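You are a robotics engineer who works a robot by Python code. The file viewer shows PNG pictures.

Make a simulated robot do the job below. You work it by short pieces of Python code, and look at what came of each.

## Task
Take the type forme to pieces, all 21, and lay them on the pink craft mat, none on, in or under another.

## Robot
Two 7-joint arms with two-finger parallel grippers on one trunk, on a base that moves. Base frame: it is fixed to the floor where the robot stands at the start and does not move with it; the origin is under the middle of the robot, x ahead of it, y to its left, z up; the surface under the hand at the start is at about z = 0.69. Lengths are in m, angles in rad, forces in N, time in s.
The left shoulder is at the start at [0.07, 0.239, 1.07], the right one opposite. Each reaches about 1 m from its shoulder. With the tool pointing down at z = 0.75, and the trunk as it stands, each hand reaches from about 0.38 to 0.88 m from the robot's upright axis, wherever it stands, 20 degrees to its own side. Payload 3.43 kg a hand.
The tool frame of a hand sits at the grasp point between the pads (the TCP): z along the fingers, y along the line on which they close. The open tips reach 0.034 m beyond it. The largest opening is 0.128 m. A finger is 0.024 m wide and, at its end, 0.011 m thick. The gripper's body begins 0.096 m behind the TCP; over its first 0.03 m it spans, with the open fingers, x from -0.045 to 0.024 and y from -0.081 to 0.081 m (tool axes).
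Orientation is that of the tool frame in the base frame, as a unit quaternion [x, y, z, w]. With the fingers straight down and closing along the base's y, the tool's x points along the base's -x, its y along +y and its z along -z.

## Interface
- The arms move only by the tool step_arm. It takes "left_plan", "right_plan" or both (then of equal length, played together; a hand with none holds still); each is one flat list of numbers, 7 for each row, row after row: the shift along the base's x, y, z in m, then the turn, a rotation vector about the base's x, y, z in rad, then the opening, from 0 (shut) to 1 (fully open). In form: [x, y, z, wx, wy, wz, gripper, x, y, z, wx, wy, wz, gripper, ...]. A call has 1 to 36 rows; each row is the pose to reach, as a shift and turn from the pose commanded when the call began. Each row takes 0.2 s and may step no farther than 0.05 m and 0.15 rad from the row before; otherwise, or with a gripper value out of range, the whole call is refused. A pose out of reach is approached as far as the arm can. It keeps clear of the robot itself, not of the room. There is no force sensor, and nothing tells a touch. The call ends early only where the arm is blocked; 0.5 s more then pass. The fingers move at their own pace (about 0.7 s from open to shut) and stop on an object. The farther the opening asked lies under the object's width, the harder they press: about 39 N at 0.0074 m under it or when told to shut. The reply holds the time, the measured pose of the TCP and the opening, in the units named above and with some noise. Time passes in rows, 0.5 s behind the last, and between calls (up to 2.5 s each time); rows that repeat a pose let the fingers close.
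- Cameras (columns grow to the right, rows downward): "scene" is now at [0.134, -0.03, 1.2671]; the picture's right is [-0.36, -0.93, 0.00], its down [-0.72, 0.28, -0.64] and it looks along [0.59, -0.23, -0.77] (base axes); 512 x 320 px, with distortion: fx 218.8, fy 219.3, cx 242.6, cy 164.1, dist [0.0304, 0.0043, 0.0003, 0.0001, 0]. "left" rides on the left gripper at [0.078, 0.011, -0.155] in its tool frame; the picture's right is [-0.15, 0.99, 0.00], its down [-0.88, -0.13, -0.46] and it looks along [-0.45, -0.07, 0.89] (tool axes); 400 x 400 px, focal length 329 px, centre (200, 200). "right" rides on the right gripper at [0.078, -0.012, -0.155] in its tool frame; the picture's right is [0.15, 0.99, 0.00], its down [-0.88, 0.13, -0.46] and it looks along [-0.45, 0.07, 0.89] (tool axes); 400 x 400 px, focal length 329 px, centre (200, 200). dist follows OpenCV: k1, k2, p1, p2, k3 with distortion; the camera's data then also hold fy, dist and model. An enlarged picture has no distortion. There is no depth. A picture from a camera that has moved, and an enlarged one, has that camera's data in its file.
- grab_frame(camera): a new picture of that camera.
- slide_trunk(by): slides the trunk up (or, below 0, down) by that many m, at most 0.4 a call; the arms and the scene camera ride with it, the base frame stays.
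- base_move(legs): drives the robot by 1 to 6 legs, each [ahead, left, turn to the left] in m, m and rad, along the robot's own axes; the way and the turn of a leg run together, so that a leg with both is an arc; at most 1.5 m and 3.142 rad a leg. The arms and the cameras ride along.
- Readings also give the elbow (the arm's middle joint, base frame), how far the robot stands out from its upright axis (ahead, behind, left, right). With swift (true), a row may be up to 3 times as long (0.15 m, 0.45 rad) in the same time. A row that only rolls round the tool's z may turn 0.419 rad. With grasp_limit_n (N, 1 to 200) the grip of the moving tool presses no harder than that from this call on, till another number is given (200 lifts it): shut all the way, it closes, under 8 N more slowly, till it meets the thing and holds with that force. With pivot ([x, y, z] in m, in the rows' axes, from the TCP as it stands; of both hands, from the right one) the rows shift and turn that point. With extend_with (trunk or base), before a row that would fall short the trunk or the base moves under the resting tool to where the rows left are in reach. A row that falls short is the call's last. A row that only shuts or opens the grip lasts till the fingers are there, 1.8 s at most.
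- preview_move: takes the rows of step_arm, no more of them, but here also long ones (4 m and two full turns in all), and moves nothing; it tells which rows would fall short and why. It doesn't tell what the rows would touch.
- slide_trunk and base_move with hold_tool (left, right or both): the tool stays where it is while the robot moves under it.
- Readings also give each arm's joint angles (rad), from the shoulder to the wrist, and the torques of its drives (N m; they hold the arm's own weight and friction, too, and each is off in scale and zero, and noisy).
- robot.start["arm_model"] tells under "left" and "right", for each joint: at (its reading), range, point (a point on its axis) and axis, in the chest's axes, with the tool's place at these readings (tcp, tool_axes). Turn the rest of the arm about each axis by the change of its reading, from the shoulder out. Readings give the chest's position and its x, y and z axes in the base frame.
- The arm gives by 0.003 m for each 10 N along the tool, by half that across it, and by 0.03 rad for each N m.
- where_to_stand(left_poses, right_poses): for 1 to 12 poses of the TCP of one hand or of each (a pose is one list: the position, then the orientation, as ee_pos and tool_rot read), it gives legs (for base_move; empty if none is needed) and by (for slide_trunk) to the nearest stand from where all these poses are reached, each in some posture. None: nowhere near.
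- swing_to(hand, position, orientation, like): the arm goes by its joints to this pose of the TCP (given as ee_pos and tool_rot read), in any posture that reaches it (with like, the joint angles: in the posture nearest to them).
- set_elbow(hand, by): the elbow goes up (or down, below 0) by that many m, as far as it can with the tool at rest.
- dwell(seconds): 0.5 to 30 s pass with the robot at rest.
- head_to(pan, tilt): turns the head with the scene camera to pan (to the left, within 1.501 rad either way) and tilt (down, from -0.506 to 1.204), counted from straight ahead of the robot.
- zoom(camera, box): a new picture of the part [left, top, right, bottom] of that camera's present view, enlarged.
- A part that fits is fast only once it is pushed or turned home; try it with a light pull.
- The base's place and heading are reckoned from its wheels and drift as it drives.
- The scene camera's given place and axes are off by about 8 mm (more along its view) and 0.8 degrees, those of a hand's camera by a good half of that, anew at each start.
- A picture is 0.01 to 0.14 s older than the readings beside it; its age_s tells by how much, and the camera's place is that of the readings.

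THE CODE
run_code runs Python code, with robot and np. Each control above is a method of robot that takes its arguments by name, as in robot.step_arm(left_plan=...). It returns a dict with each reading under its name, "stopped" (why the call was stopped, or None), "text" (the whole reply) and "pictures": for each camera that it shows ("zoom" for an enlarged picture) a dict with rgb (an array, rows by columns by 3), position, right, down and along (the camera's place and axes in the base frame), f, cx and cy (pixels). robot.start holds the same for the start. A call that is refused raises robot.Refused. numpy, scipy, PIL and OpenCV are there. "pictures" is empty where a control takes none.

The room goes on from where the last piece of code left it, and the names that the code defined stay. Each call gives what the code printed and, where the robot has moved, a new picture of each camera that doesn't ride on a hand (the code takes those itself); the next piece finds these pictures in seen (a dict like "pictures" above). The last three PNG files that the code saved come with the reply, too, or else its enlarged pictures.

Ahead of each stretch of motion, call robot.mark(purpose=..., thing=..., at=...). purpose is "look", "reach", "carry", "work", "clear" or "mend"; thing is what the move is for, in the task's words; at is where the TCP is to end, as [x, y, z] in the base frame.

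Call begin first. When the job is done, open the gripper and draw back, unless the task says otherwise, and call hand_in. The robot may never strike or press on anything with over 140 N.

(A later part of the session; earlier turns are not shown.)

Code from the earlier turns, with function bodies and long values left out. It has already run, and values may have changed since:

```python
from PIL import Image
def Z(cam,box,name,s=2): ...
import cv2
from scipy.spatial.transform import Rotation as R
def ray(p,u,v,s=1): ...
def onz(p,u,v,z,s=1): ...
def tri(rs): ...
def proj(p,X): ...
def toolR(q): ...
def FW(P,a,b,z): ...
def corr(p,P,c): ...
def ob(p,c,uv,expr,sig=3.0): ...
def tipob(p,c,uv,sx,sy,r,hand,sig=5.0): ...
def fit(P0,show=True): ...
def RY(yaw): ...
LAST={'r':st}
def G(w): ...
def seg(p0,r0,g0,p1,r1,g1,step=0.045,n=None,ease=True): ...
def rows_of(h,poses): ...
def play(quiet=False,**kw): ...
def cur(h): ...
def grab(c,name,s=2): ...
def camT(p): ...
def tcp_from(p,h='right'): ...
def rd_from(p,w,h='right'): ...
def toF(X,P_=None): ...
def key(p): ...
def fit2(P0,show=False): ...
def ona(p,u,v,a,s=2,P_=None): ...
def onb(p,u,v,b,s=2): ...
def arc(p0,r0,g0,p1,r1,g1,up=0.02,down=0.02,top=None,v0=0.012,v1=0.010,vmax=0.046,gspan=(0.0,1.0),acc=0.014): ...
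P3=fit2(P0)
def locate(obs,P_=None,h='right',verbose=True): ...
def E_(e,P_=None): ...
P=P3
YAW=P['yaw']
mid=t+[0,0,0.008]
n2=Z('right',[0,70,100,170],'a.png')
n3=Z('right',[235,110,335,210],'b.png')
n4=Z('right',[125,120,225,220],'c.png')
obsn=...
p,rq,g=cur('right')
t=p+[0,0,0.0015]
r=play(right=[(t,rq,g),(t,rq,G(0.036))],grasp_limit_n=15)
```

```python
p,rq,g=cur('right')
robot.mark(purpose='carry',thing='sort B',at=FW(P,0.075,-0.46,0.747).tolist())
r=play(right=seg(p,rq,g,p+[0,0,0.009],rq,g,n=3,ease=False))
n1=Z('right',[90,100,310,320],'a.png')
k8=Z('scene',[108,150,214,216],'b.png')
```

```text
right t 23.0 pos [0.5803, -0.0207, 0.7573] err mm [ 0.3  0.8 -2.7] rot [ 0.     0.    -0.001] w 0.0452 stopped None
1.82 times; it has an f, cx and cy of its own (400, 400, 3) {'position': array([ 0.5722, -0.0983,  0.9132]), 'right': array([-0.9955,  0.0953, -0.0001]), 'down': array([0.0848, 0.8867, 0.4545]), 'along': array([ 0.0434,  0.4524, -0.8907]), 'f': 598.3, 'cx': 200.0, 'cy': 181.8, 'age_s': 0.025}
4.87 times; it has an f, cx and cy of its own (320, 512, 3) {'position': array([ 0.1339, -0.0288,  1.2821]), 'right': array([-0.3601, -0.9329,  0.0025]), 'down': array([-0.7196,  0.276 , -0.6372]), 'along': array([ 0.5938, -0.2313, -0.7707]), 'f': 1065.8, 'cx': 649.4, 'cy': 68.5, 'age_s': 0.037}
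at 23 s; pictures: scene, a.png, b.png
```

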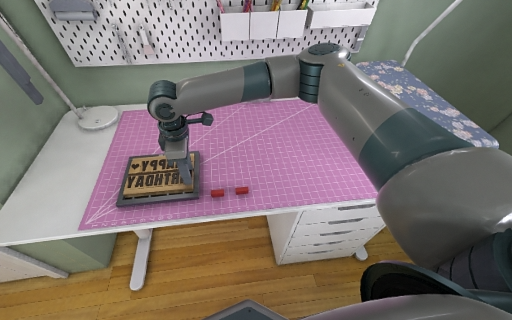

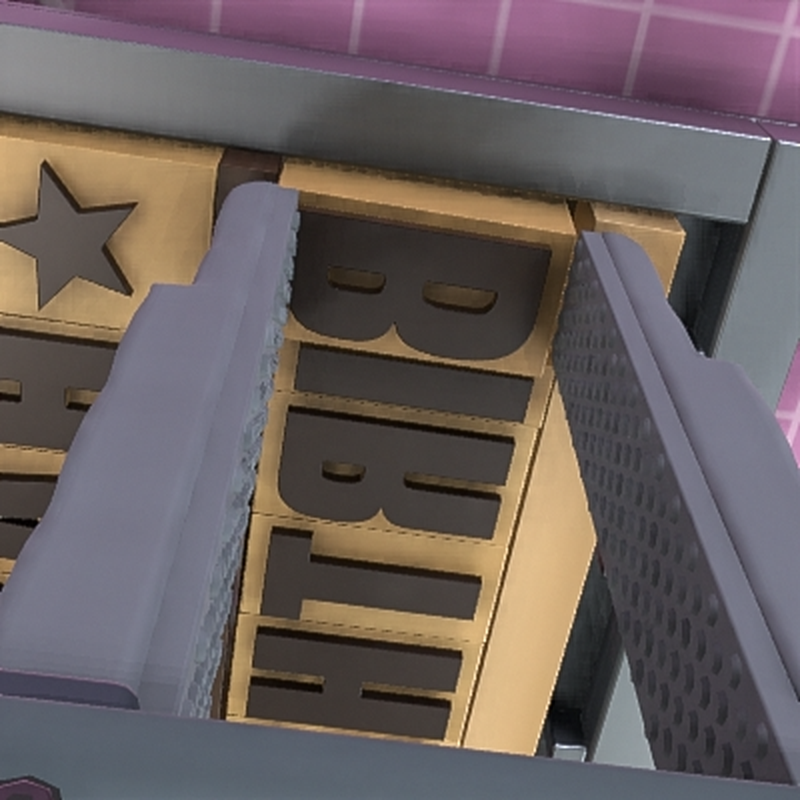

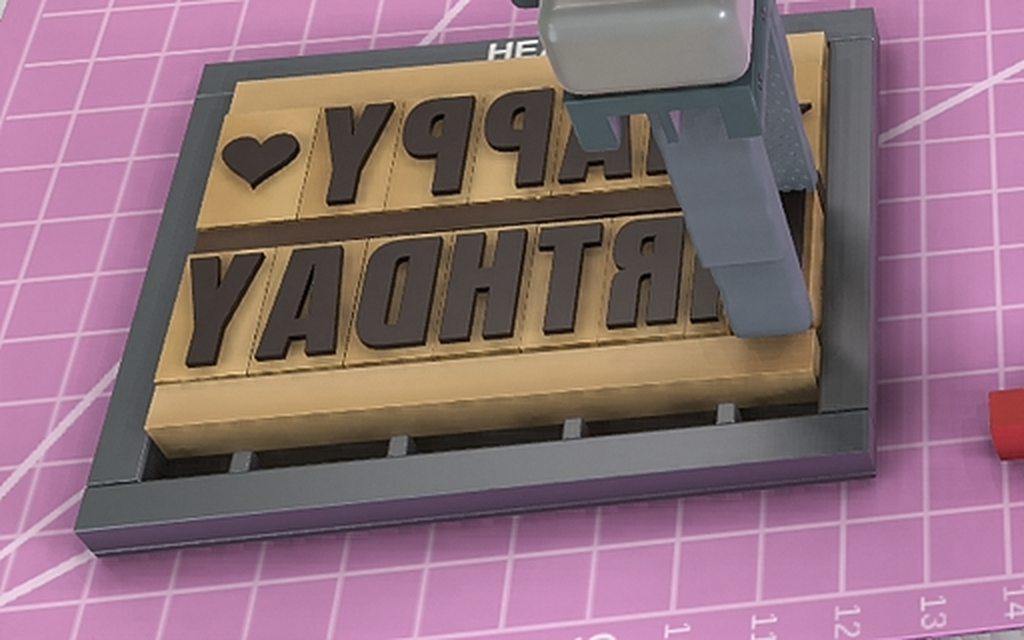

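```python
RL=RY(YAW+np.pi/2)
p,rq,g=cur('right')
dst=FW(P,0.08,-0.46,0.7478)
r=play(right=arc(p,rq,g,dst,RL,g,up=0.016,down=0.014,v0=0.007,v1=0.008,vmax=0.04,acc=0.01,top=0.785))
n1=Z('right',[90,100,310,320],'a.png')
k8=Z('scene',[108,150,214,216],'b.png')
print(r['right_joint torques'])
```

```text
right t 27.0 pos [0.5005, -0.3829, 0.746] err mm [ 0.2 -0.9 -1.8] rot [ 0.002  0.004 -0.002] w 0.0364 stopped None
1.82 times; it has an f, cx and cy of its own (400, 400, 3) {'position': array([ 0.4932, -0.4617,  0.8989]), 'right': array([-0.9955,  0.0944,  0.0025]), 'down': array([0.0852, 0.8861, 0.4557]), 'along': array([ 0.0408,  0.4539, -0.8901]), 'f': 598.3, 'cx': 200.0, 'cy': 181.8, 'age_s': 0.046}
4.87 times; it has an f, cx and cy of its own (320, 512, 3) {'position': array([ 0.1331, -0.0308,  1.2753]), 'right': array([-0.3601, -0.9329,  0.0009]), 'down': array([-0.7191,  0.277 , -0.6373]), 'along': array([ 0.5943, -0.2302, -0.7706]), 'f': 1065.8, 'cx': 649.4, 'cy': 68.5, 'age_s': 0.025}
[17.31, 1.33, 9.48, 2.95, -0.27, -0.24, -0.28]
at 27 s; pictures: scene, a.png, b.png
```

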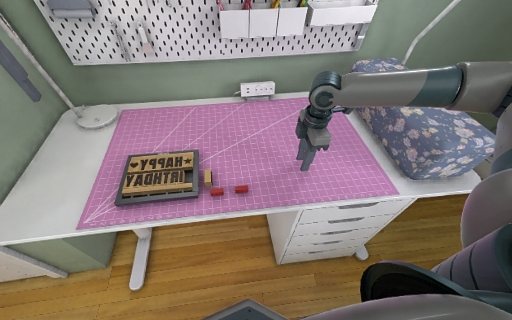

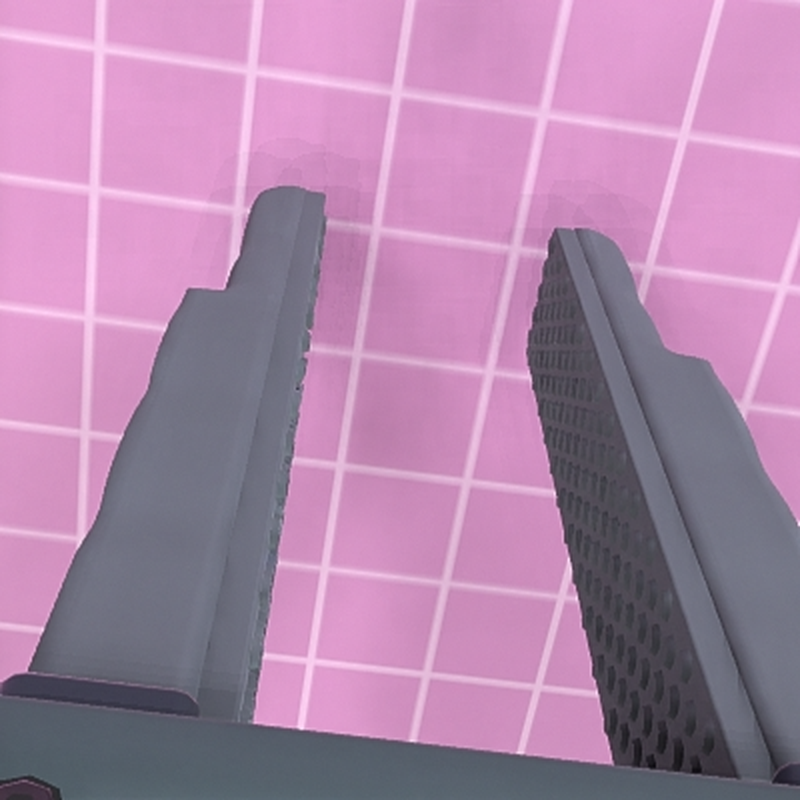

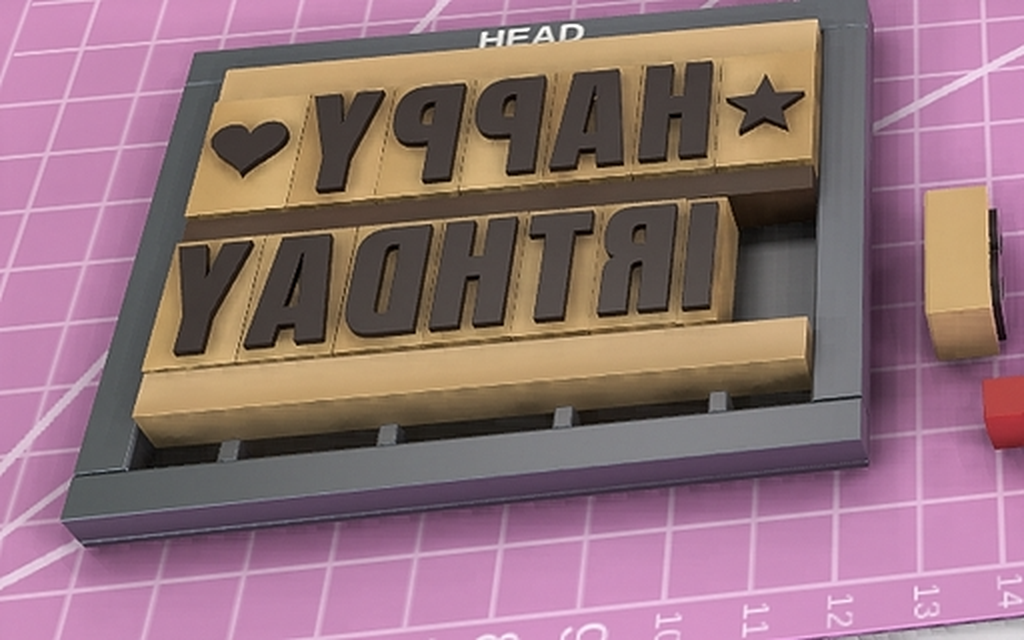

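```python
s1=Z('scene',[180,160,244,200],'a.png')
s1c=corr(s1,P,'s')
print(toF(onz(s1c,0,0,P['zM'],2)))
s2=Z('scene',[110,148,206,208],'b.png')
```

```text
8.02 times; it has an f, cx and cy of its own (320, 512, 3) {'position': array([ 0.1331, -0.0308,  1.2753]), 'right': array([-0.3601, -0.9329,  0.0009]), 'down': array([-0.7191,  0.277 , -0.6373]), 'along': array([ 0.5943, -0.2302, -0.7706]), 'f': 1755.0, 'cx': 500.9, 'cy': 33.0, 'age_s': 0.025}
[ 0.1625 -0.0535  0.6939]
5.36 times; it has an f, cx and cy of its own (320, 512, 3) {'position': array([ 0.1331, -0.0308,  1.2753]), 'right': array([-0.3601, -0.9329,  0.0009]), 'down': array([-0.7191,  0.277 , -0.6373]), 'along': array([ 0.5943, -0.2302, -0.7706]), 'f': 1172.6, 'cx': 704.9, 'cy': 85.7, 'age_s': 0.025}
at 27 s; pictures: a.png, b.png
```

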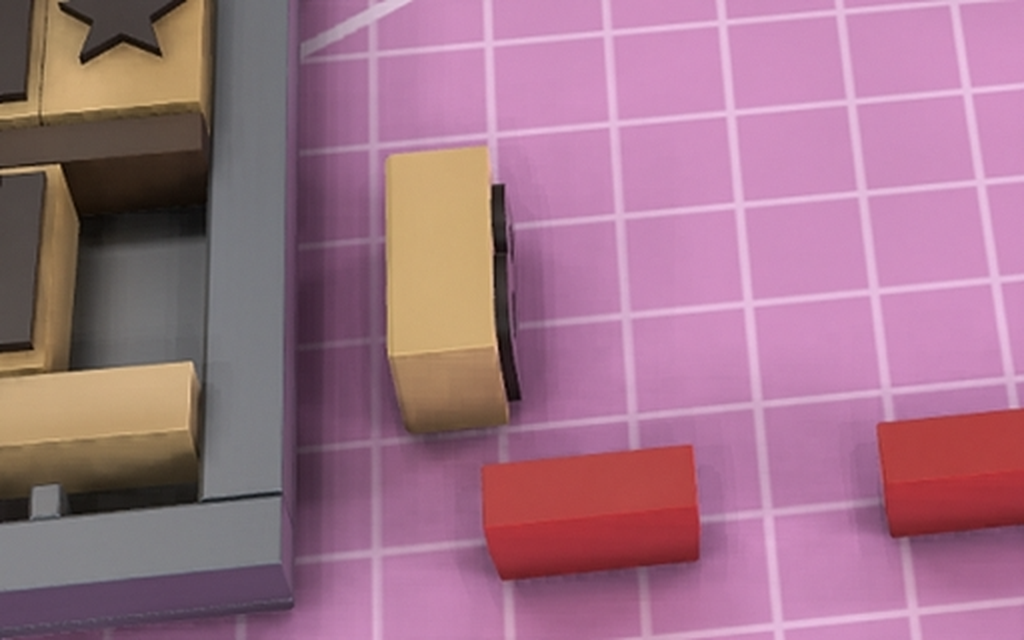

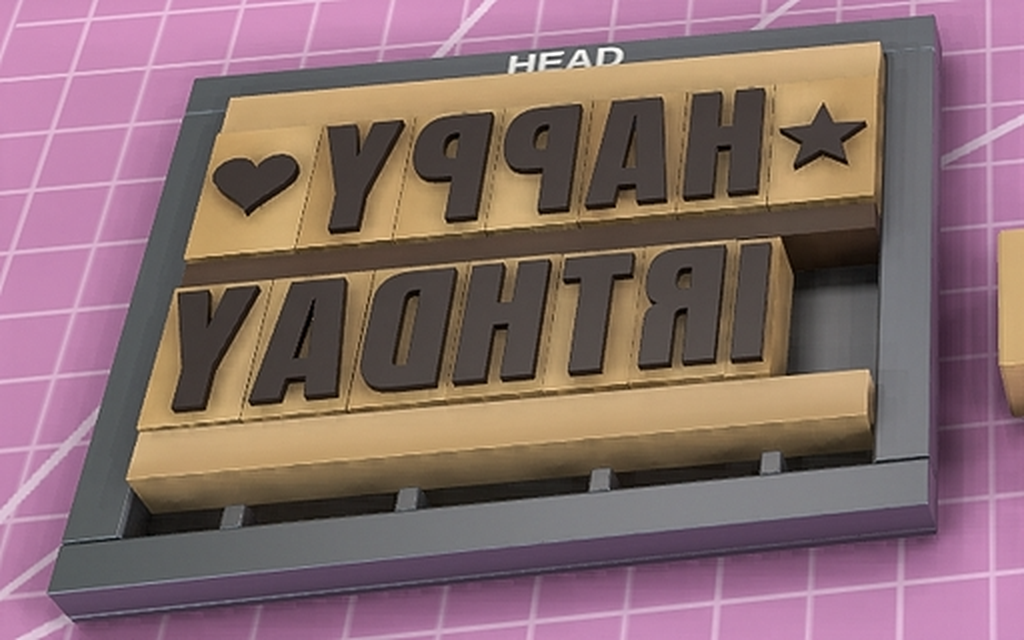

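```python
for uv,z in [((386,156),.027),((487,146),.027),((498,345),.027),((389,356),.027),((408,434),0),((509,423),0),((482,465),.022),((692,445),.022),((485,527),.022),((281,565),P['zR']-P['zM']),((293,607),0)]:
    print(uv,toF(onz(s1c,*uv,P['zM']+z,2)))
s2c=corr(s2,P,'s')
print('chase',[toF(onz(s2c,*uv,P['zR'],2)) for uv in [(48,594),(927,505),(934,15),(195,78)]])
print('foot strip',[toF(onz(s2c,*uv,P['zU'],2)) for uv in [(126,481),(868,417),(869,369),(138,432)]])
ax=np.array([np.cos(YAW),np.sin(YAW),0])
def RT(deg,dy=0): return R.from_euler('z',dy)*R.from_rotvec(ax*np.radians(deg))*RL
print(RT(45).apply([0,0,1]),toF(FW(P,0,0,0)+RT(45).apply([0,0,1])))
```

```text
(386, 156) [ 0.0867 -0.1398  0.7209]
(487, 146) [ 0.0869 -0.16    0.7209]
(498, 345) [ 0.0375 -0.1607  0.7209]
(389, 356) [ 0.0374 -0.1399  0.7209]
(408, 434) [ 0.0376 -0.1401  0.6939]
(509, 423) [ 0.0379 -0.16    0.6939]
(482, 465) [ 0.0137 -0.1564  0.7159]
(692, 445) [ 0.0135 -0.196   0.7159]
(485, 527) [-0.0002 -0.1566  0.7159]
(281, 565) [-0.0004 -0.1181  0.7103]
(293, 607) [ 0.0006 -0.1178  0.6939]
chase [array([-0.0002,  0.1182,  0.7103]), array([-0.0004, -0.1177,  0.7103]), array([ 0.19  , -0.1184,  0.7103]), array([0.1898, 0.1178, 0.7103])]
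foot strip [array([0.0303, 0.1022, 0.7161]), array([ 0.0273, -0.1017,  0.7161]), array([ 0.044 , -0.1016,  0.7161]), array([0.0467, 0.1025, 0.7161])]
[ 0.1677  0.6869 -0.7071] [ 0.      0.7071 -0.7071]
at 27 s; pictures: none, as the robot has not moved
```

```python
def FV(a,b,z): return FW(P,a,b,z)-FW(P,0,0,0)
cB=FW(P,0.0627,-0.150,P['zM']+0.0135)
Rp=RT(45);Rd=RT(-45)
pick=cB-Rp.apply([0,0,1])*(0.034+0.005)
cD=FW(P,0.08,-0.46,P['zM']+0.0102)
place=cD-Rd.apply([0,0,1])*(0.034+0.005)
p,rq,g=cur('right')
A=arc(p,rq,g,pick+[0,0,0.022],Rp,G(0.059),up=0.012,down=0.004,v0=0.015,v1=0.015,gspan=(0,0.6))
Bq=seg(A[-1][0],Rp,G(.059),pick,Rp,G(.059),n=2)
C=arc(pick,Rp,G(0.04),place,Rd,G(0.04),up=0.02,down=0.015,top=0.785)
print(len(A),len(C))
print(robot.preview_move(right_plan=rows_of('right',A+Bq+C))['text'])
```

```text
9 16
every row is in reach
at 27 s; pictures: scene
```

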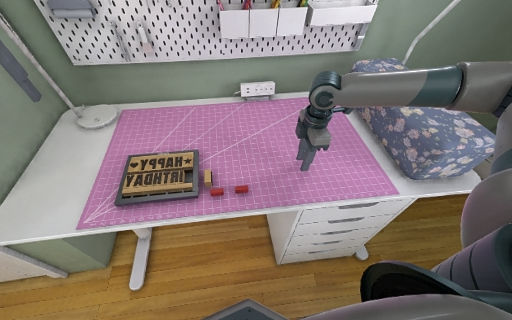

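```python
robot.mark(purpose='mend',thing='sort B, which slipped onto its side',at=pick.tolist())
r=play(right=A); print(r['right_elbow'],r['right_joint angles'])
n1=Z('right',[90,100,310,320],'a.png')
n1c=corr(n1,P,'r')
for X in [(0.0867,-0.1398,0.7209),(0.0869,-0.16,0.7209),(0.0375,-0.1607,0.7209),(0.0374,-0.1399,0.7209),(0.0137,-0.1564,0.7159)]:
    print(X,((proj(n1c,FW(P,*X))+.5)*2-.5).round(0))
```

```text
right t 29.4 pos [0.548, -0.1031, 0.7561] err mm [-2.5  0.4 -0.8] rot [ 0.001 -0.001 -0.002] w 0.059 stopped None
[0.3451, -0.5563, 0.9827] [1.232, 0.909, -1.569, 2.046, 1.456, -0.661, -0.279]
1.82 times; it has an f, cx and cy of its own (400, 400, 3) {'position': array([ 0.519 , -0.2659,  0.8117]), 'right': array([-0.9854,  0.1332, -0.106 ]), 'down': array([-0.0582,  0.3213,  0.9452]), 'along': array([ 0.1599,  0.9375, -0.3088]), 'f': 598.3, 'cx': 200.0, 'cy': 181.8, 'age_s': 0.039}
(0.0867, -0.1398, 0.7209) [276. 221.]
(0.0869, -0.16, 0.7209) [276. 169.]
(0.0375, -0.1607, 0.7209) [570. 211.]
(0.0374, -0.1399, 0.7209) [544. 259.]
(0.0137, -0.1564, 0.7159) [701. 215.]
at 29 s; pictures: scene, a.png
```

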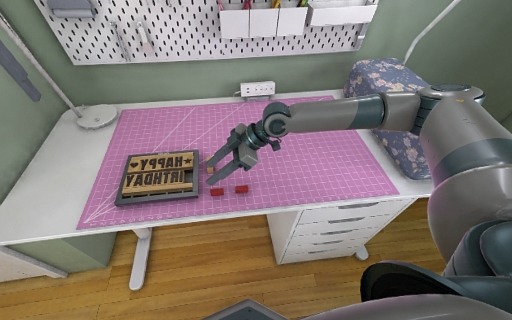

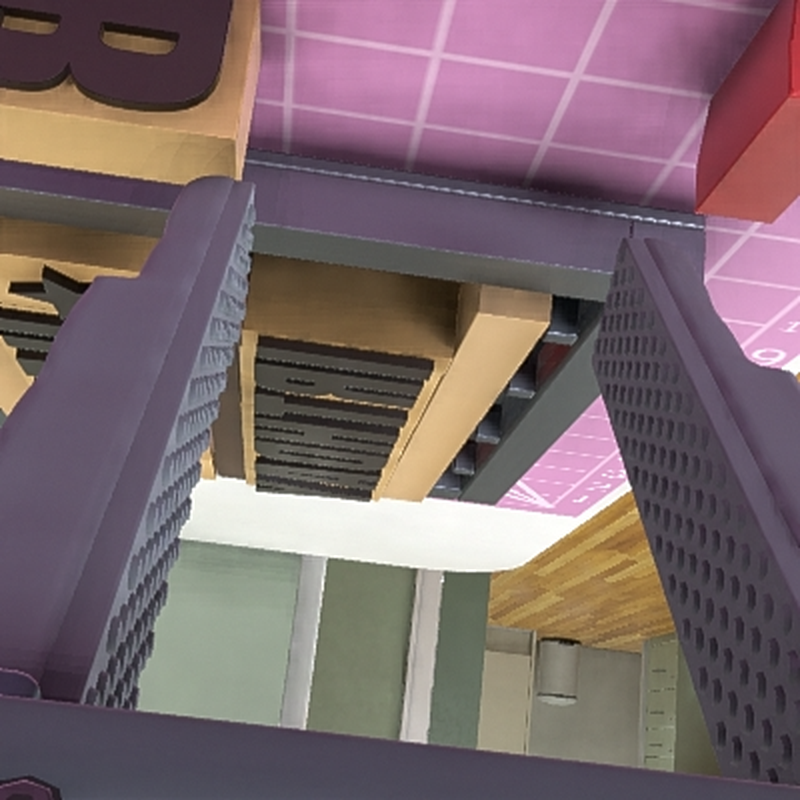

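```python
s1=Z('scene',[180,140,276,200],'a.png')
n0,_=grab('right','b.png')
for p_,r_,g_ in A:
    tip=p_+r_.apply([0,0,0.034]); print(toF(tip).round(4),round(g_*.128,3),np.degrees((r_*RL.inv()).magnitude()).round())
```

```text
5.34 times; it has an f, cx and cy of its own (320, 512, 3) {'position': array([ 0.1333, -0.0302,  1.275 ]), 'right': array([-0.3602, -0.9329,  0.0014]), 'down': array([-0.7192,  0.2767, -0.6373]), 'along': array([ 0.5941, -0.2305, -0.7706]), 'f': 1169.4, 'cx': 333.7, 'cy': 128.5, 'age_s': 0.051}
[ 0.0799 -0.4584  0.7299] 0.038 0.0
[ 0.0784 -0.4317  0.7418] 0.041 3.0
[ 0.0759 -0.3871  0.7488] 0.047 9.0
[ 0.0732 -0.3389  0.7528] 0.052 17.0
[ 0.0707 -0.2938  0.755 ] 0.057 25.0
[ 0.0681 -0.2478  0.7556] 0.059 32.0
[ 0.0654 -0.1999  0.7535] 0.059 39.0
[ 0.0634 -0.1652  0.7469] 0.059 44.0
[ 0.0627 -0.1535  0.7329] 0.059 45.0
at 29 s; pictures: a.png, b.png
```

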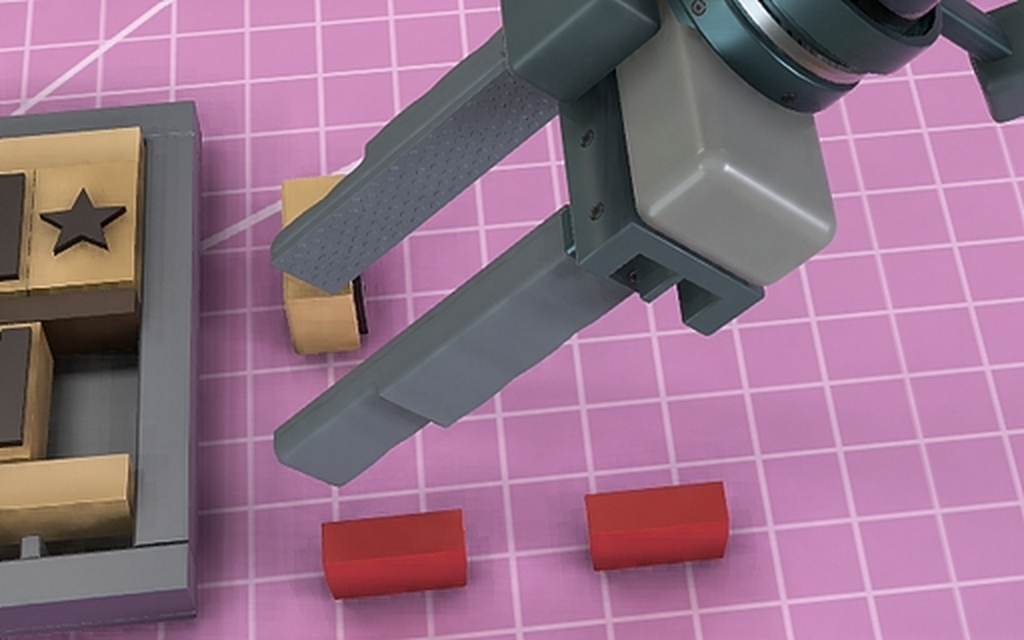

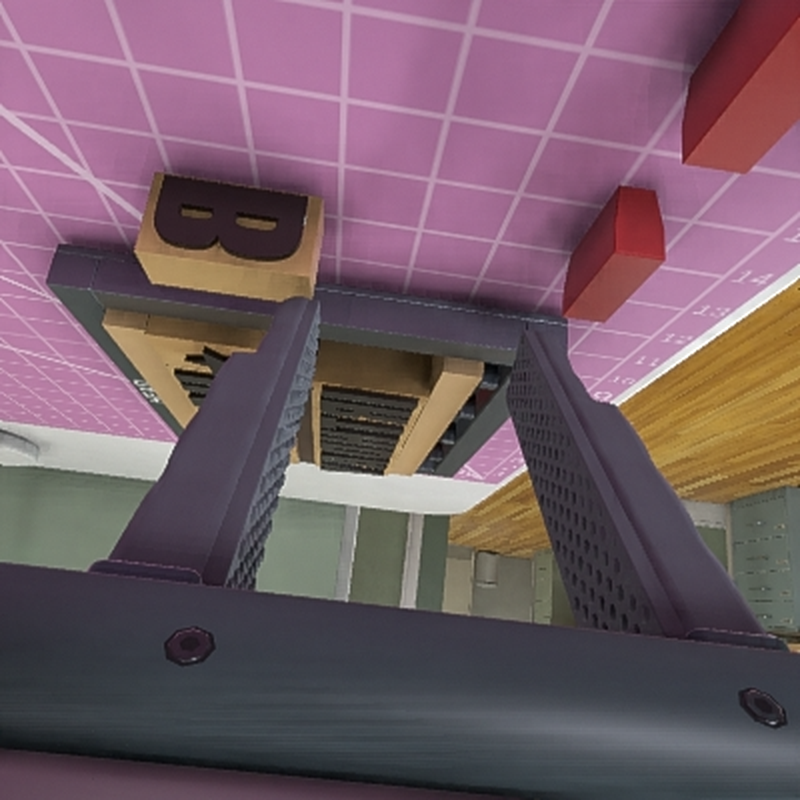

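```python
s1c=corr(s1,P,'s');n0c=corr(n0,P,'r')
for uv,z in [((282,180),.027),((295,354),0),((359,348),0),((322,523),.022),((189,587),P['zR']-P['zM'])]:
    print(uv,toF(onz(s1c,*uv,P['zM']+z,2)))
n2=Z('right',[60,75,170,185],'a.png')
```

```text
(282, 180) [ 0.1412 -0.1479  0.7209]
(295, 354) [ 0.0923 -0.1478  0.6939]
(359, 348) [ 0.0923 -0.1677  0.6939]
(322, 523) [ 0.0134 -0.1563  0.7159]
(189, 587) [ 0.0002 -0.1183  0.7103]
3.64 times; it has an f, cx and cy of its own (400, 400, 3) {'position': array([ 0.519 , -0.2659,  0.8117]), 'right': array([-0.9854,  0.1332, -0.106 ]), 'down': array([-0.0582,  0.3213,  0.9452]), 'along': array([ 0.1599,  0.9375, -0.3088]), 'f': 1196.6, 'cx': 509.1, 'cy': 454.5, 'age_s': 0.039}
at 29 s; pictures: a.png
```

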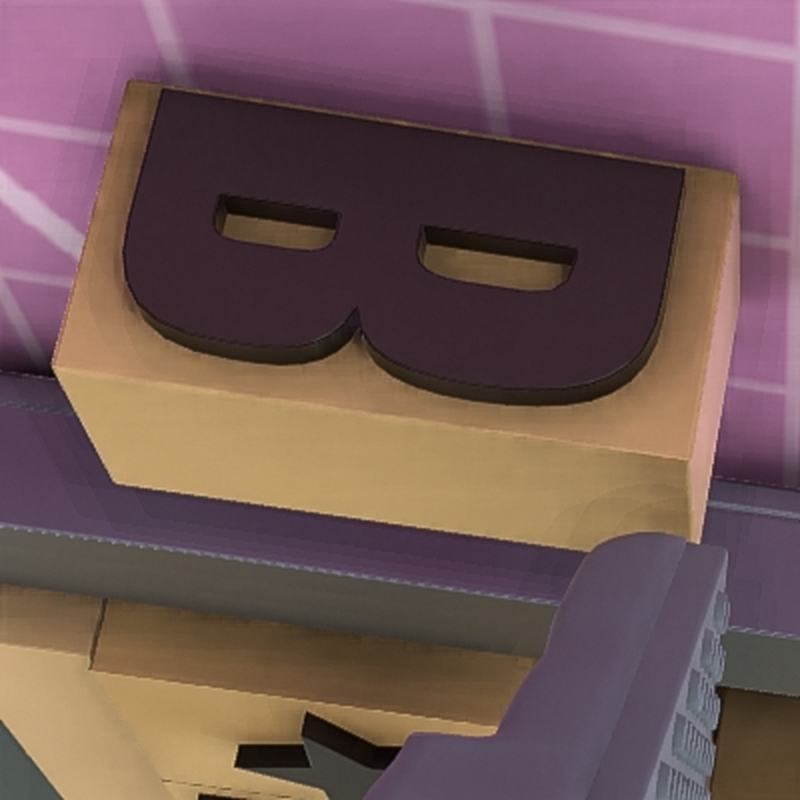

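```python
n2c=corr(n2,P,'r')
print(toF(onz(n2c,128,80,P['zM'],2)),toF(onz(n2c,738,172,P['zM'],2)),toF(onz(n2c,52,365,P['zM']+.027,2)),toF(onz(n2c,689,459,P['zM']+.027,2)))
cB=FW(P,0.1168,-0.1578,P['zM']+0.0135)
pick=cB-Rp.apply([0,0,1])*(0.034+0.005)
robot.mark(purpose='mend',thing='sort B, which slipped onto its side',at=pick.tolist())
p,rq,g=cur('right')
poses=arc(p,rq,g,pick,Rp,G(0.064),up=0.002,down=0.020,v0=0.012,v1=0.010,gspan=(0,0.5),top=p[2]+0.009)
r=play(right=poses)
n1=Z('right',[90,100,310,320],'a.png')
```

```text
[ 0.1432 -0.1676  0.6939] [ 0.0934 -0.168   0.6939] [ 0.1429 -0.1682  0.7209] [ 0.0933 -0.1683  0.7209]
right t 30.9 pos [0.6018, -0.1208, 0.7331] err mm [ 0.6  3.1 -1.8] rot [ 0.002 -0.001  0.001] w 0.0634 stopped None
1.82 times; it has an f, cx and cy of its own (400, 400, 3) {'position': array([ 0.573 , -0.2854,  0.7867]), 'right': array([-0.9858,  0.1319, -0.1039]), 'down': array([-0.0567,  0.3208,  0.9454]), 'along': array([ 0.1581,  0.9379, -0.3087]), 'f': 598.3, 'cx': 200.0, 'cy': 181.8, 'age_s': 0.051}
at 31 s; pictures: scene, a.png
```

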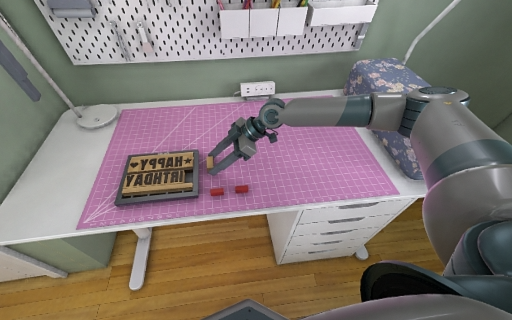

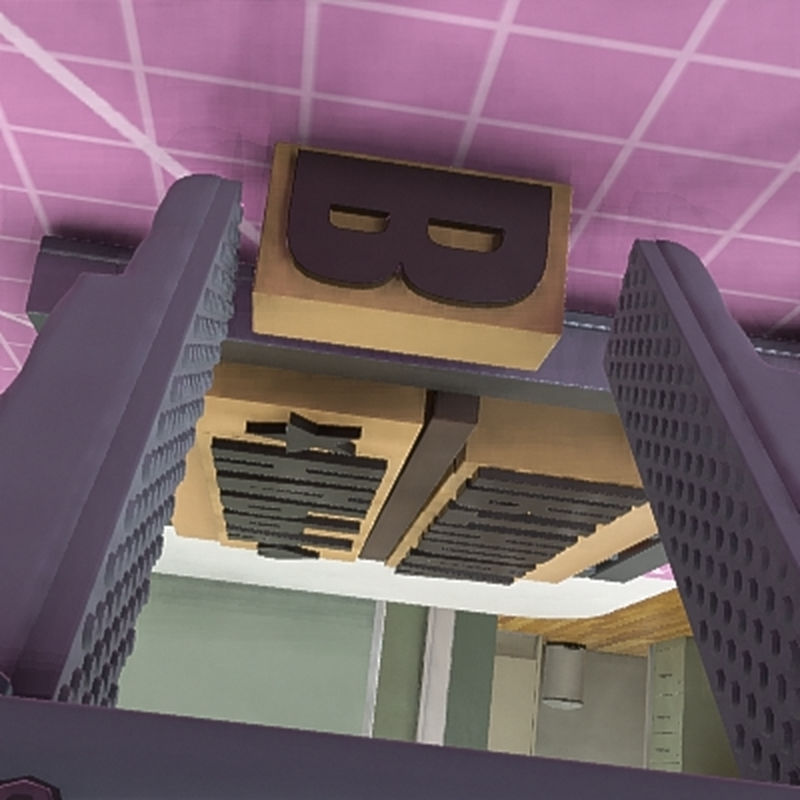

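```python
p,rq,g=cur('right')
t=p+FV(0.001,-0.003,0.001)
r=play(right=[(t,rq,G(0.058)),(t,rq,G(0.042))],grasp_limit_n=25)
n1=Z('right',[90,100,310,320],'a.png')
Tm=(np.array(r['right_ee_pos'])+tcp_from(n1)[0])/2
offB=Rp.inv().apply(cB-Tm);print(offB)
place=FW(P,0.08,-0.46,P['zM']+0.0105)-Rd.apply(offB)
print('low corner above mat',(place+Rd.apply([0,0,0.034]))[2]-0.0085-P['zM'])
if r['right_width']>0.047:
    robot.mark(purpose='mend',thing='sort B, to stand it on its feet',at=place.tolist())
    p,rq,g=cur('right')
    r=play(right=arc(p,rq,g,place+[0,0,0.001],Rd,g,up=0.02,down=0.015,top=0.785,v1=0.007))
    n2=Z('right',[90,100,310,320],'b.png')
    q=robot.grab_frame(camera='scene')['pictures']['scene'];u,v=proj(q,FW(P,0.08,-0.46,P['zM']+0.01))
    k8=Z('scene',[int(u-42),int(v-27),int(u+43),int(v+26)],'c.png')
```

```text
right t 31.9 pos [0.6015, -0.1265, 0.7346] err mm [ 0.   0.6 -1.3] rot [ 0.003 -0.001 -0.   ] w 0.0489 stopped None
1.82 times; it has an f, cx and cy of its own (400, 400, 3) {'position': array([ 0.5742, -0.2893,  0.7893]), 'right': array([-0.9859,  0.1328, -0.1026]), 'down': array([-0.055 ,  0.3215,  0.9453]), 'along': array([ 0.1584,  0.9375, -0.3097]), 'f': 598.3, 'cx': 200.0, 'cy': 181.8, 'age_s': 0.031}
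[-0.0019  0.001   0.0407]
low corner above mat 0.008071032114734145
right t 35.7 pos [0.5073, -0.3544, 0.7359] err mm [-0.5  1.1  0.4] rot [0.004 0.002 0.004] w 0.0489 stopped None
1.82 times; it has an f, cx and cy of its own (400, 400, 3) {'position': array([ 0.5307, -0.3033,  0.9006]), 'right': array([-0.9854,  0.1318,  0.1077]), 'down': array([ 0.0949,  0.9506, -0.2956]), 'along': array([-0.1413, -0.281 , -0.9492]), 'f': 598.3, 'cx': 200.0, 'cy': 181.8, 'age_s': 0.037}
6.06 times; it has an f, cx and cy of its own (320, 512, 3) {'position': array([ 0.1337, -0.0299,  1.2714]), 'right': array([-0.3601, -0.9329,  0.0017]), 'down': array([-0.7195,  0.2766, -0.6371]), 'along': array([ 0.5939, -0.2307, -0.7708]), 'f': 1325.3, 'cx': -92.7, 'cy': 163.6, 'age_s': 0.048}
at 36 s; pictures: scene, a.png, b.png, c.png
```

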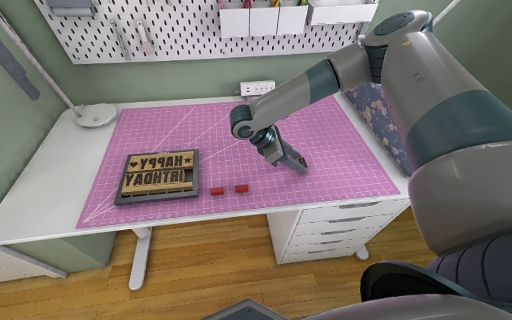

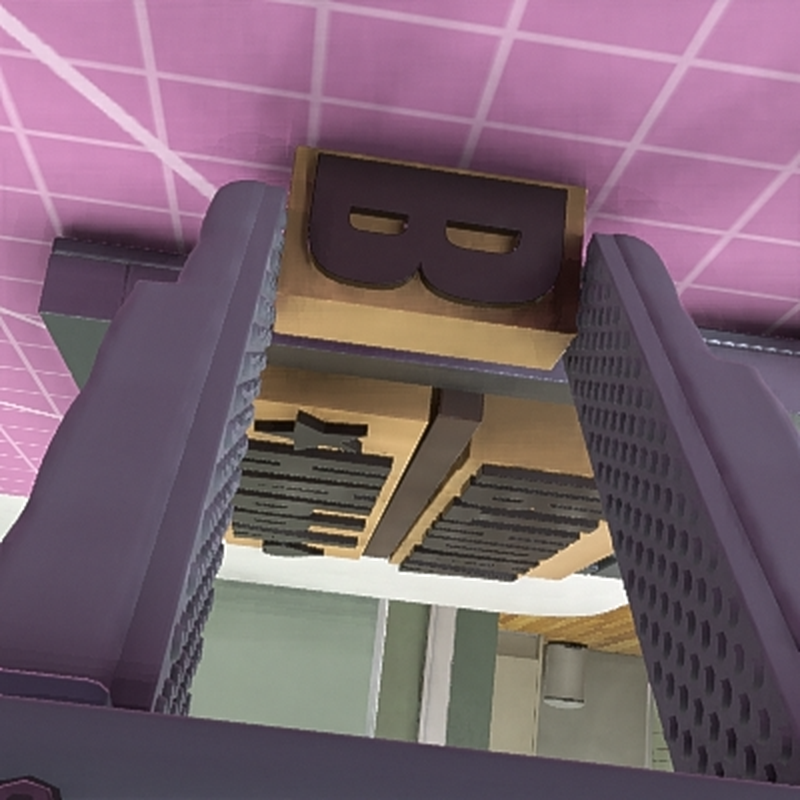

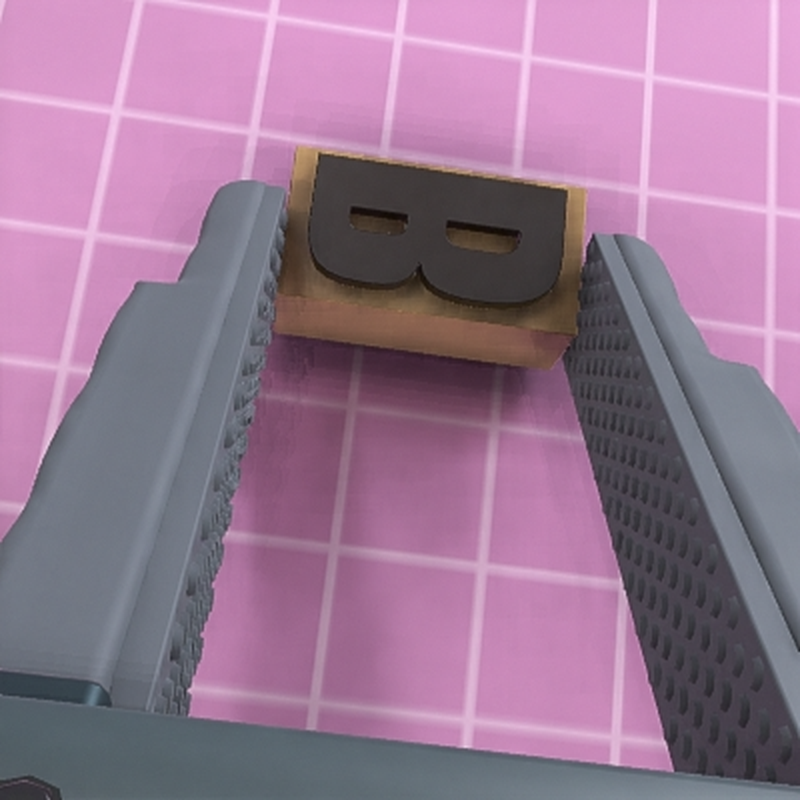

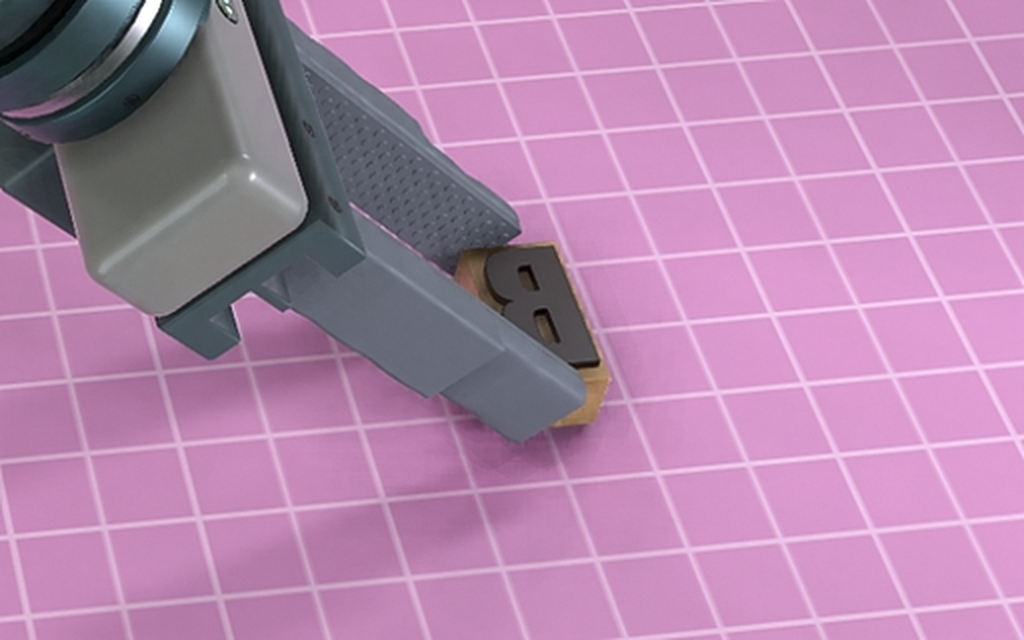

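```python
p,rq,g=cur('right')
t=p+[0,0,-0.0015]
r=play(right=[(t,rq,g)])
robot.mark(purpose='clear',thing='sort B',at=(t+[0,0,0.025]).tolist())
r=play(right=[(t,rq,G(0.060))])
tI=FW(P,0.0700,-0.0748,P['zS']+0.034)
robot.mark(purpose='reach',thing='sort I',at=tI.tolist())
p,rq,g=cur('right')
poses=arc(p,rq,g,tI+[0,0,0.011],RL,G(0.047),up=0.025,down=0.004,v0=0.015,v1=0.010,gspan=(0.3,0.8))
r=play(right=poses)
def rect(p,z,ar,br,res=0.0001,c='r'):
    q=corr(p,P,c)
    aa=np.arange(ar[1],ar[0],-res);bb=np.arange(br[1],br[0],-res)
    Bm,Am=np.meshgrid(bb,aa)
    X=FW(P,0,0,z)+Am[...,None]*FV(1,0,0)+Bm[...,None]*FV(0,1,0)-q['position']
    d=X@q['along']
    u=q['cx']+q['f']*(X@q['right'])/d;v=q['cy']+q['f']*(X@q['down'])/d
    return cv2.remap(p['rgb'],u.astype(np.float32),v.astype(np.float32),cv2.INTER_LINEAR),aa,bb
def topview(z,half=(0.04,0.04),box=[120,115,280,275],name='a.png',w=None):
    p=robot.zoom(camera='right',box=box)['pictures']['zoom']
    T,Rt=tcp_from(p);tip=toF(T+Rt@[0,0,0.034])
    im,aa,bb=rect(p,z,(tip[0]-half[0],tip[0]+half[0]),(tip[1]-half[1],tip[1]+half[1]))
    o=im.copy();w=w or LAST['r']['right_width']
    def px(a,b): return (int(round((bb[0]-b)/1e-4)),int(round((aa[0]-a)/1e-4)))
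    for s in (1,-1): cv2.rectangle(o,px(tip[0]+s*w/2,tip[1]+0.012),px(tip[0]+s*(w/2+0.011),tip[1]-0.012),(0,255,0),1)
    if name: Image.fromarray(o).save(name)
    return p,tip,im,aa,bb
p_,tip,im,aa,bb=topview(P['zF']);print(tip)
Image.fromarray(p_['rgb']).resize((800,800)).save('b.png')
```

```text
right t 36.4 pos [0.5088, -0.3541, 0.7332] err mm [ 1.   1.4 -0.8] rot [0.004 0.002 0.004] w 0.0489 stopped None
right t 37.0 pos [0.5084, -0.3543, 0.7333] err mm [ 0.6  1.2 -0.7] rot [ 0.006  0.004 -0.   ] w 0.0596 stopped None
right t 40.7 pos [0.5817, -0.0046, 0.7621] err mm [-0.3  0.8 -0.5] rot [ 0.006 -0.001  0.004] w 0.0472 stopped None
[ 0.0691 -0.0735  0.7282]
at 41 s; pictures: scene, a.png, b.png
```

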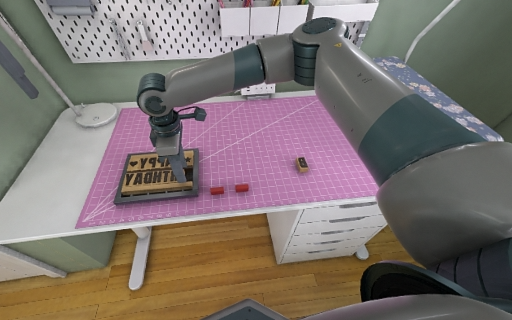

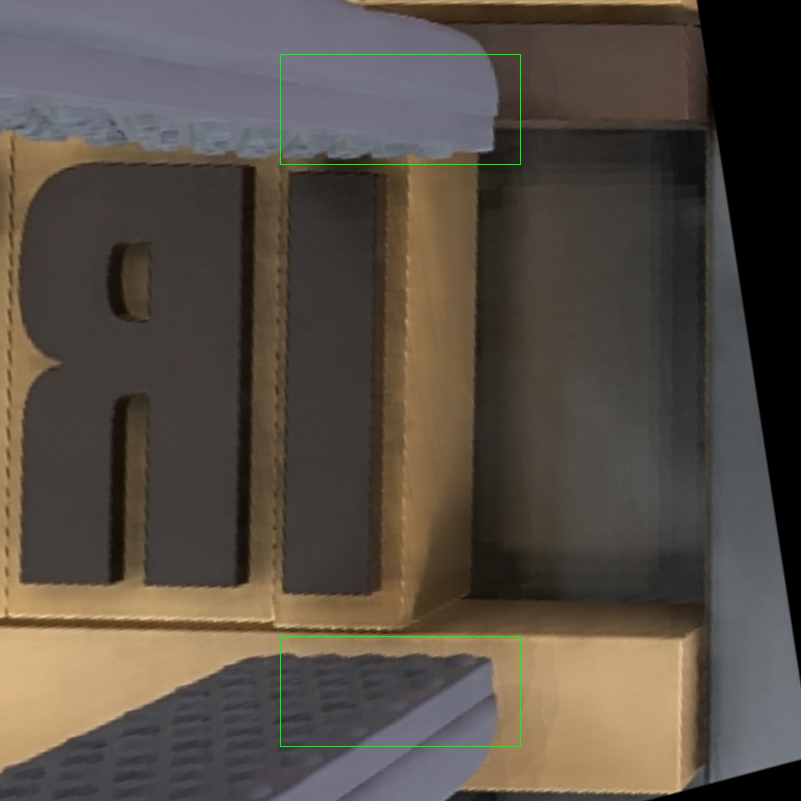

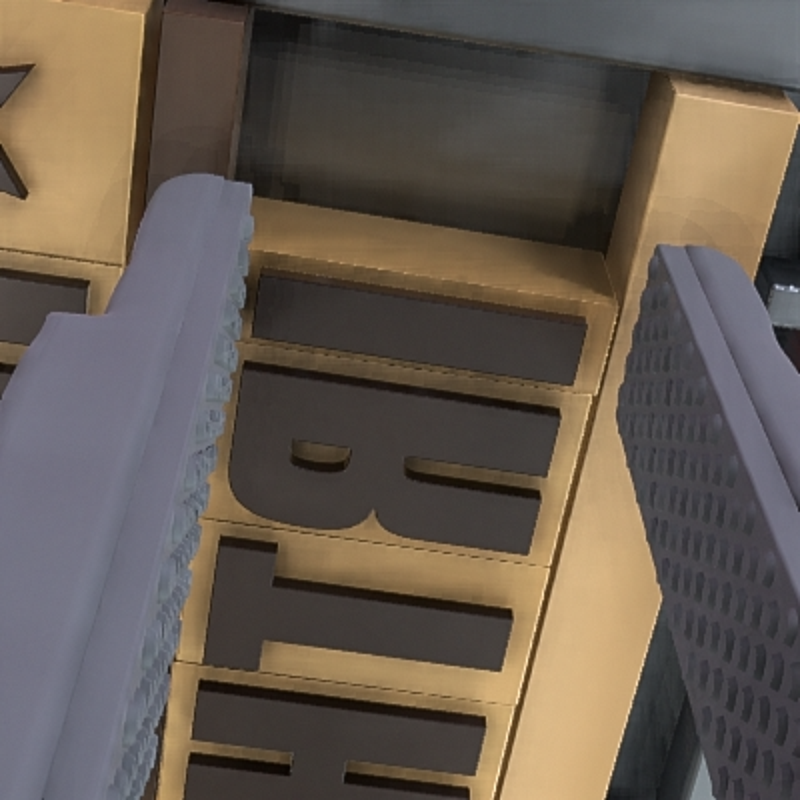

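```python
p,rq,g=cur('right')
t=p+FV(0.0017,-0.0003,0);t[2]=0.7169+0.034
r=play(right=[(t+[0,0,0.006],rq,g),(t+[0,0,0.001],rq,g),(t,rq,g),(t,rq,G(0.034))],grasp_limit_n=14)
print(r['right_joint torques'])
u1=Z('right',[150,130,260,240],'a.png')
if 0.038<r['right_width']<0.043:
    robot.mark(purpose='carry',thing='sort I',at=FW(P,0.08,-0.42,0.747).tolist())
    r=play(right=seg(t,rq,G(0.034),t+[0,0,0.012],rq,G(0.034),n=3,ease=False))
    u2=Z('right',[150,130,260,240],'b.png')
```

```text
right t 42.6 pos [0.5832, -0.0047, 0.7539] err mm [-0.4  1.4  3. ] rot [ 0.005 -0.003  0.004] w 0.0413 stopped None
[22.86, -0.5, 7.38, 0.95, -0.55, 0.05, -0.28]
3.64 times; it has an f, cx and cy of its own (400, 400, 3) {'position': array([ 0.5742, -0.0833,  0.9071]), 'right': array([-0.9959,  0.0908, -0.001 ]), 'down': array([0.0801, 0.884 , 0.4606]), 'along': array([ 0.0427,  0.4586, -0.8876]), 'f': 1196.6, 'cx': 181.8, 'cy': 254.5, 'age_s': 0.032}
right t 43.8 pos [0.5828, -0.0046, 0.7624] err mm [-0.8  1.5 -0.5] rot [ 0.006 -0.001  0.004] w 0.0413 stopped None
3.64 times; it has an f, cx and cy of its own (400, 400, 3) {'position': array([ 0.5766, -0.0835,  0.9156]), 'right': array([-0.996 ,  0.0889,  0.0004]), 'down': array([0.0792, 0.8852, 0.4584]), 'along': array([ 0.0404,  0.4566, -0.8887]), 'f': 1196.6, 'cx': 181.8, 'cy': 254.5, 'age_s': 0.028}
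at 44 s; pictures: scene, a.png, b.png
```

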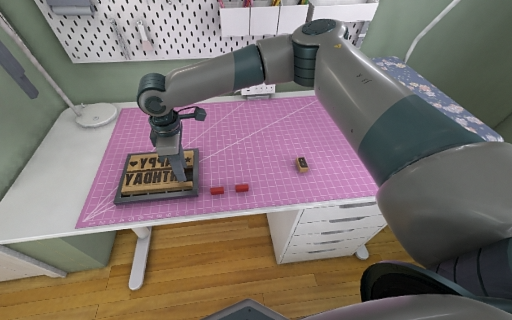

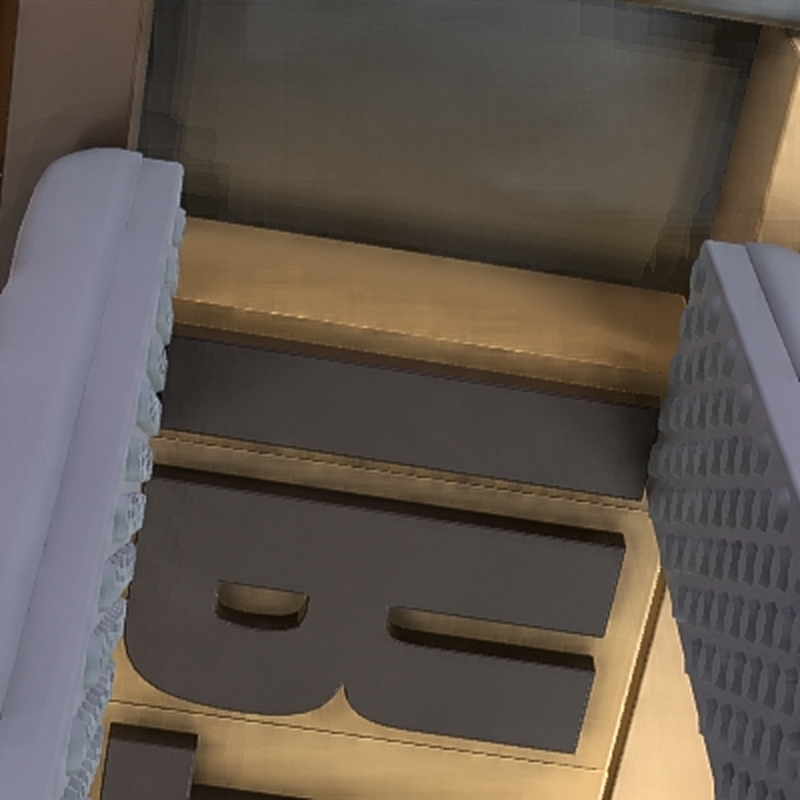

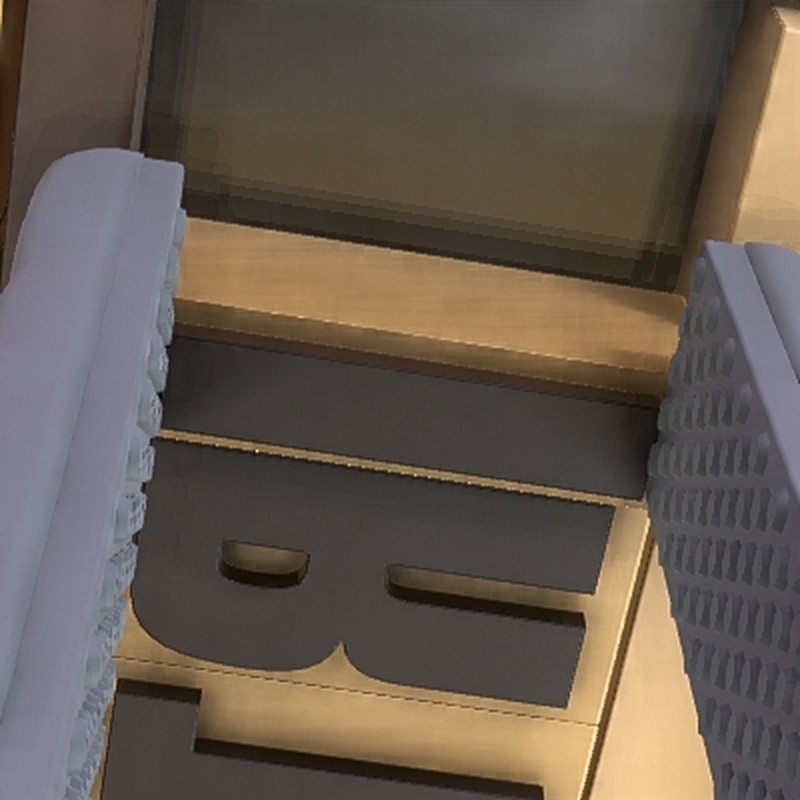

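```python
p,rq,g=cur('right')
dst=FW(P,0.08,-0.418,0.7490)
r=play(right=arc(p,rq,g,dst,RL,g,up=0.012,down=0.012,v0=0.010,v1=0.007,vmax=0.04,acc=0.01,top=0.786))
u3=Z('right',[150,130,260,240],'a.png')
print(r['right_joint torques'])
```

```text
right t 47.7 pos [0.5111, -0.3421, 0.7467] err mm [ 0.8 -0.9 -2.3] rot [0.    0.003 0.001] w 0.0413 stopped None
3.64 times; it has an f, cx and cy of its own (400, 400, 3) {'position': array([ 0.5034, -0.4196,  0.9021]), 'right': array([-0.996 ,  0.0889,  0.0022]), 'down': array([0.0801, 0.8862, 0.4562]), 'along': array([ 0.0386,  0.4545, -0.8899]), 'f': 1196.6, 'cx': 181.8, 'cy': 254.5, 'age_s': 0.033}
[19.15, -1.21, 8.82, 2.49, -0.42, -0.26, -0.19]
at 48 s; pictures: scene, a.png
```

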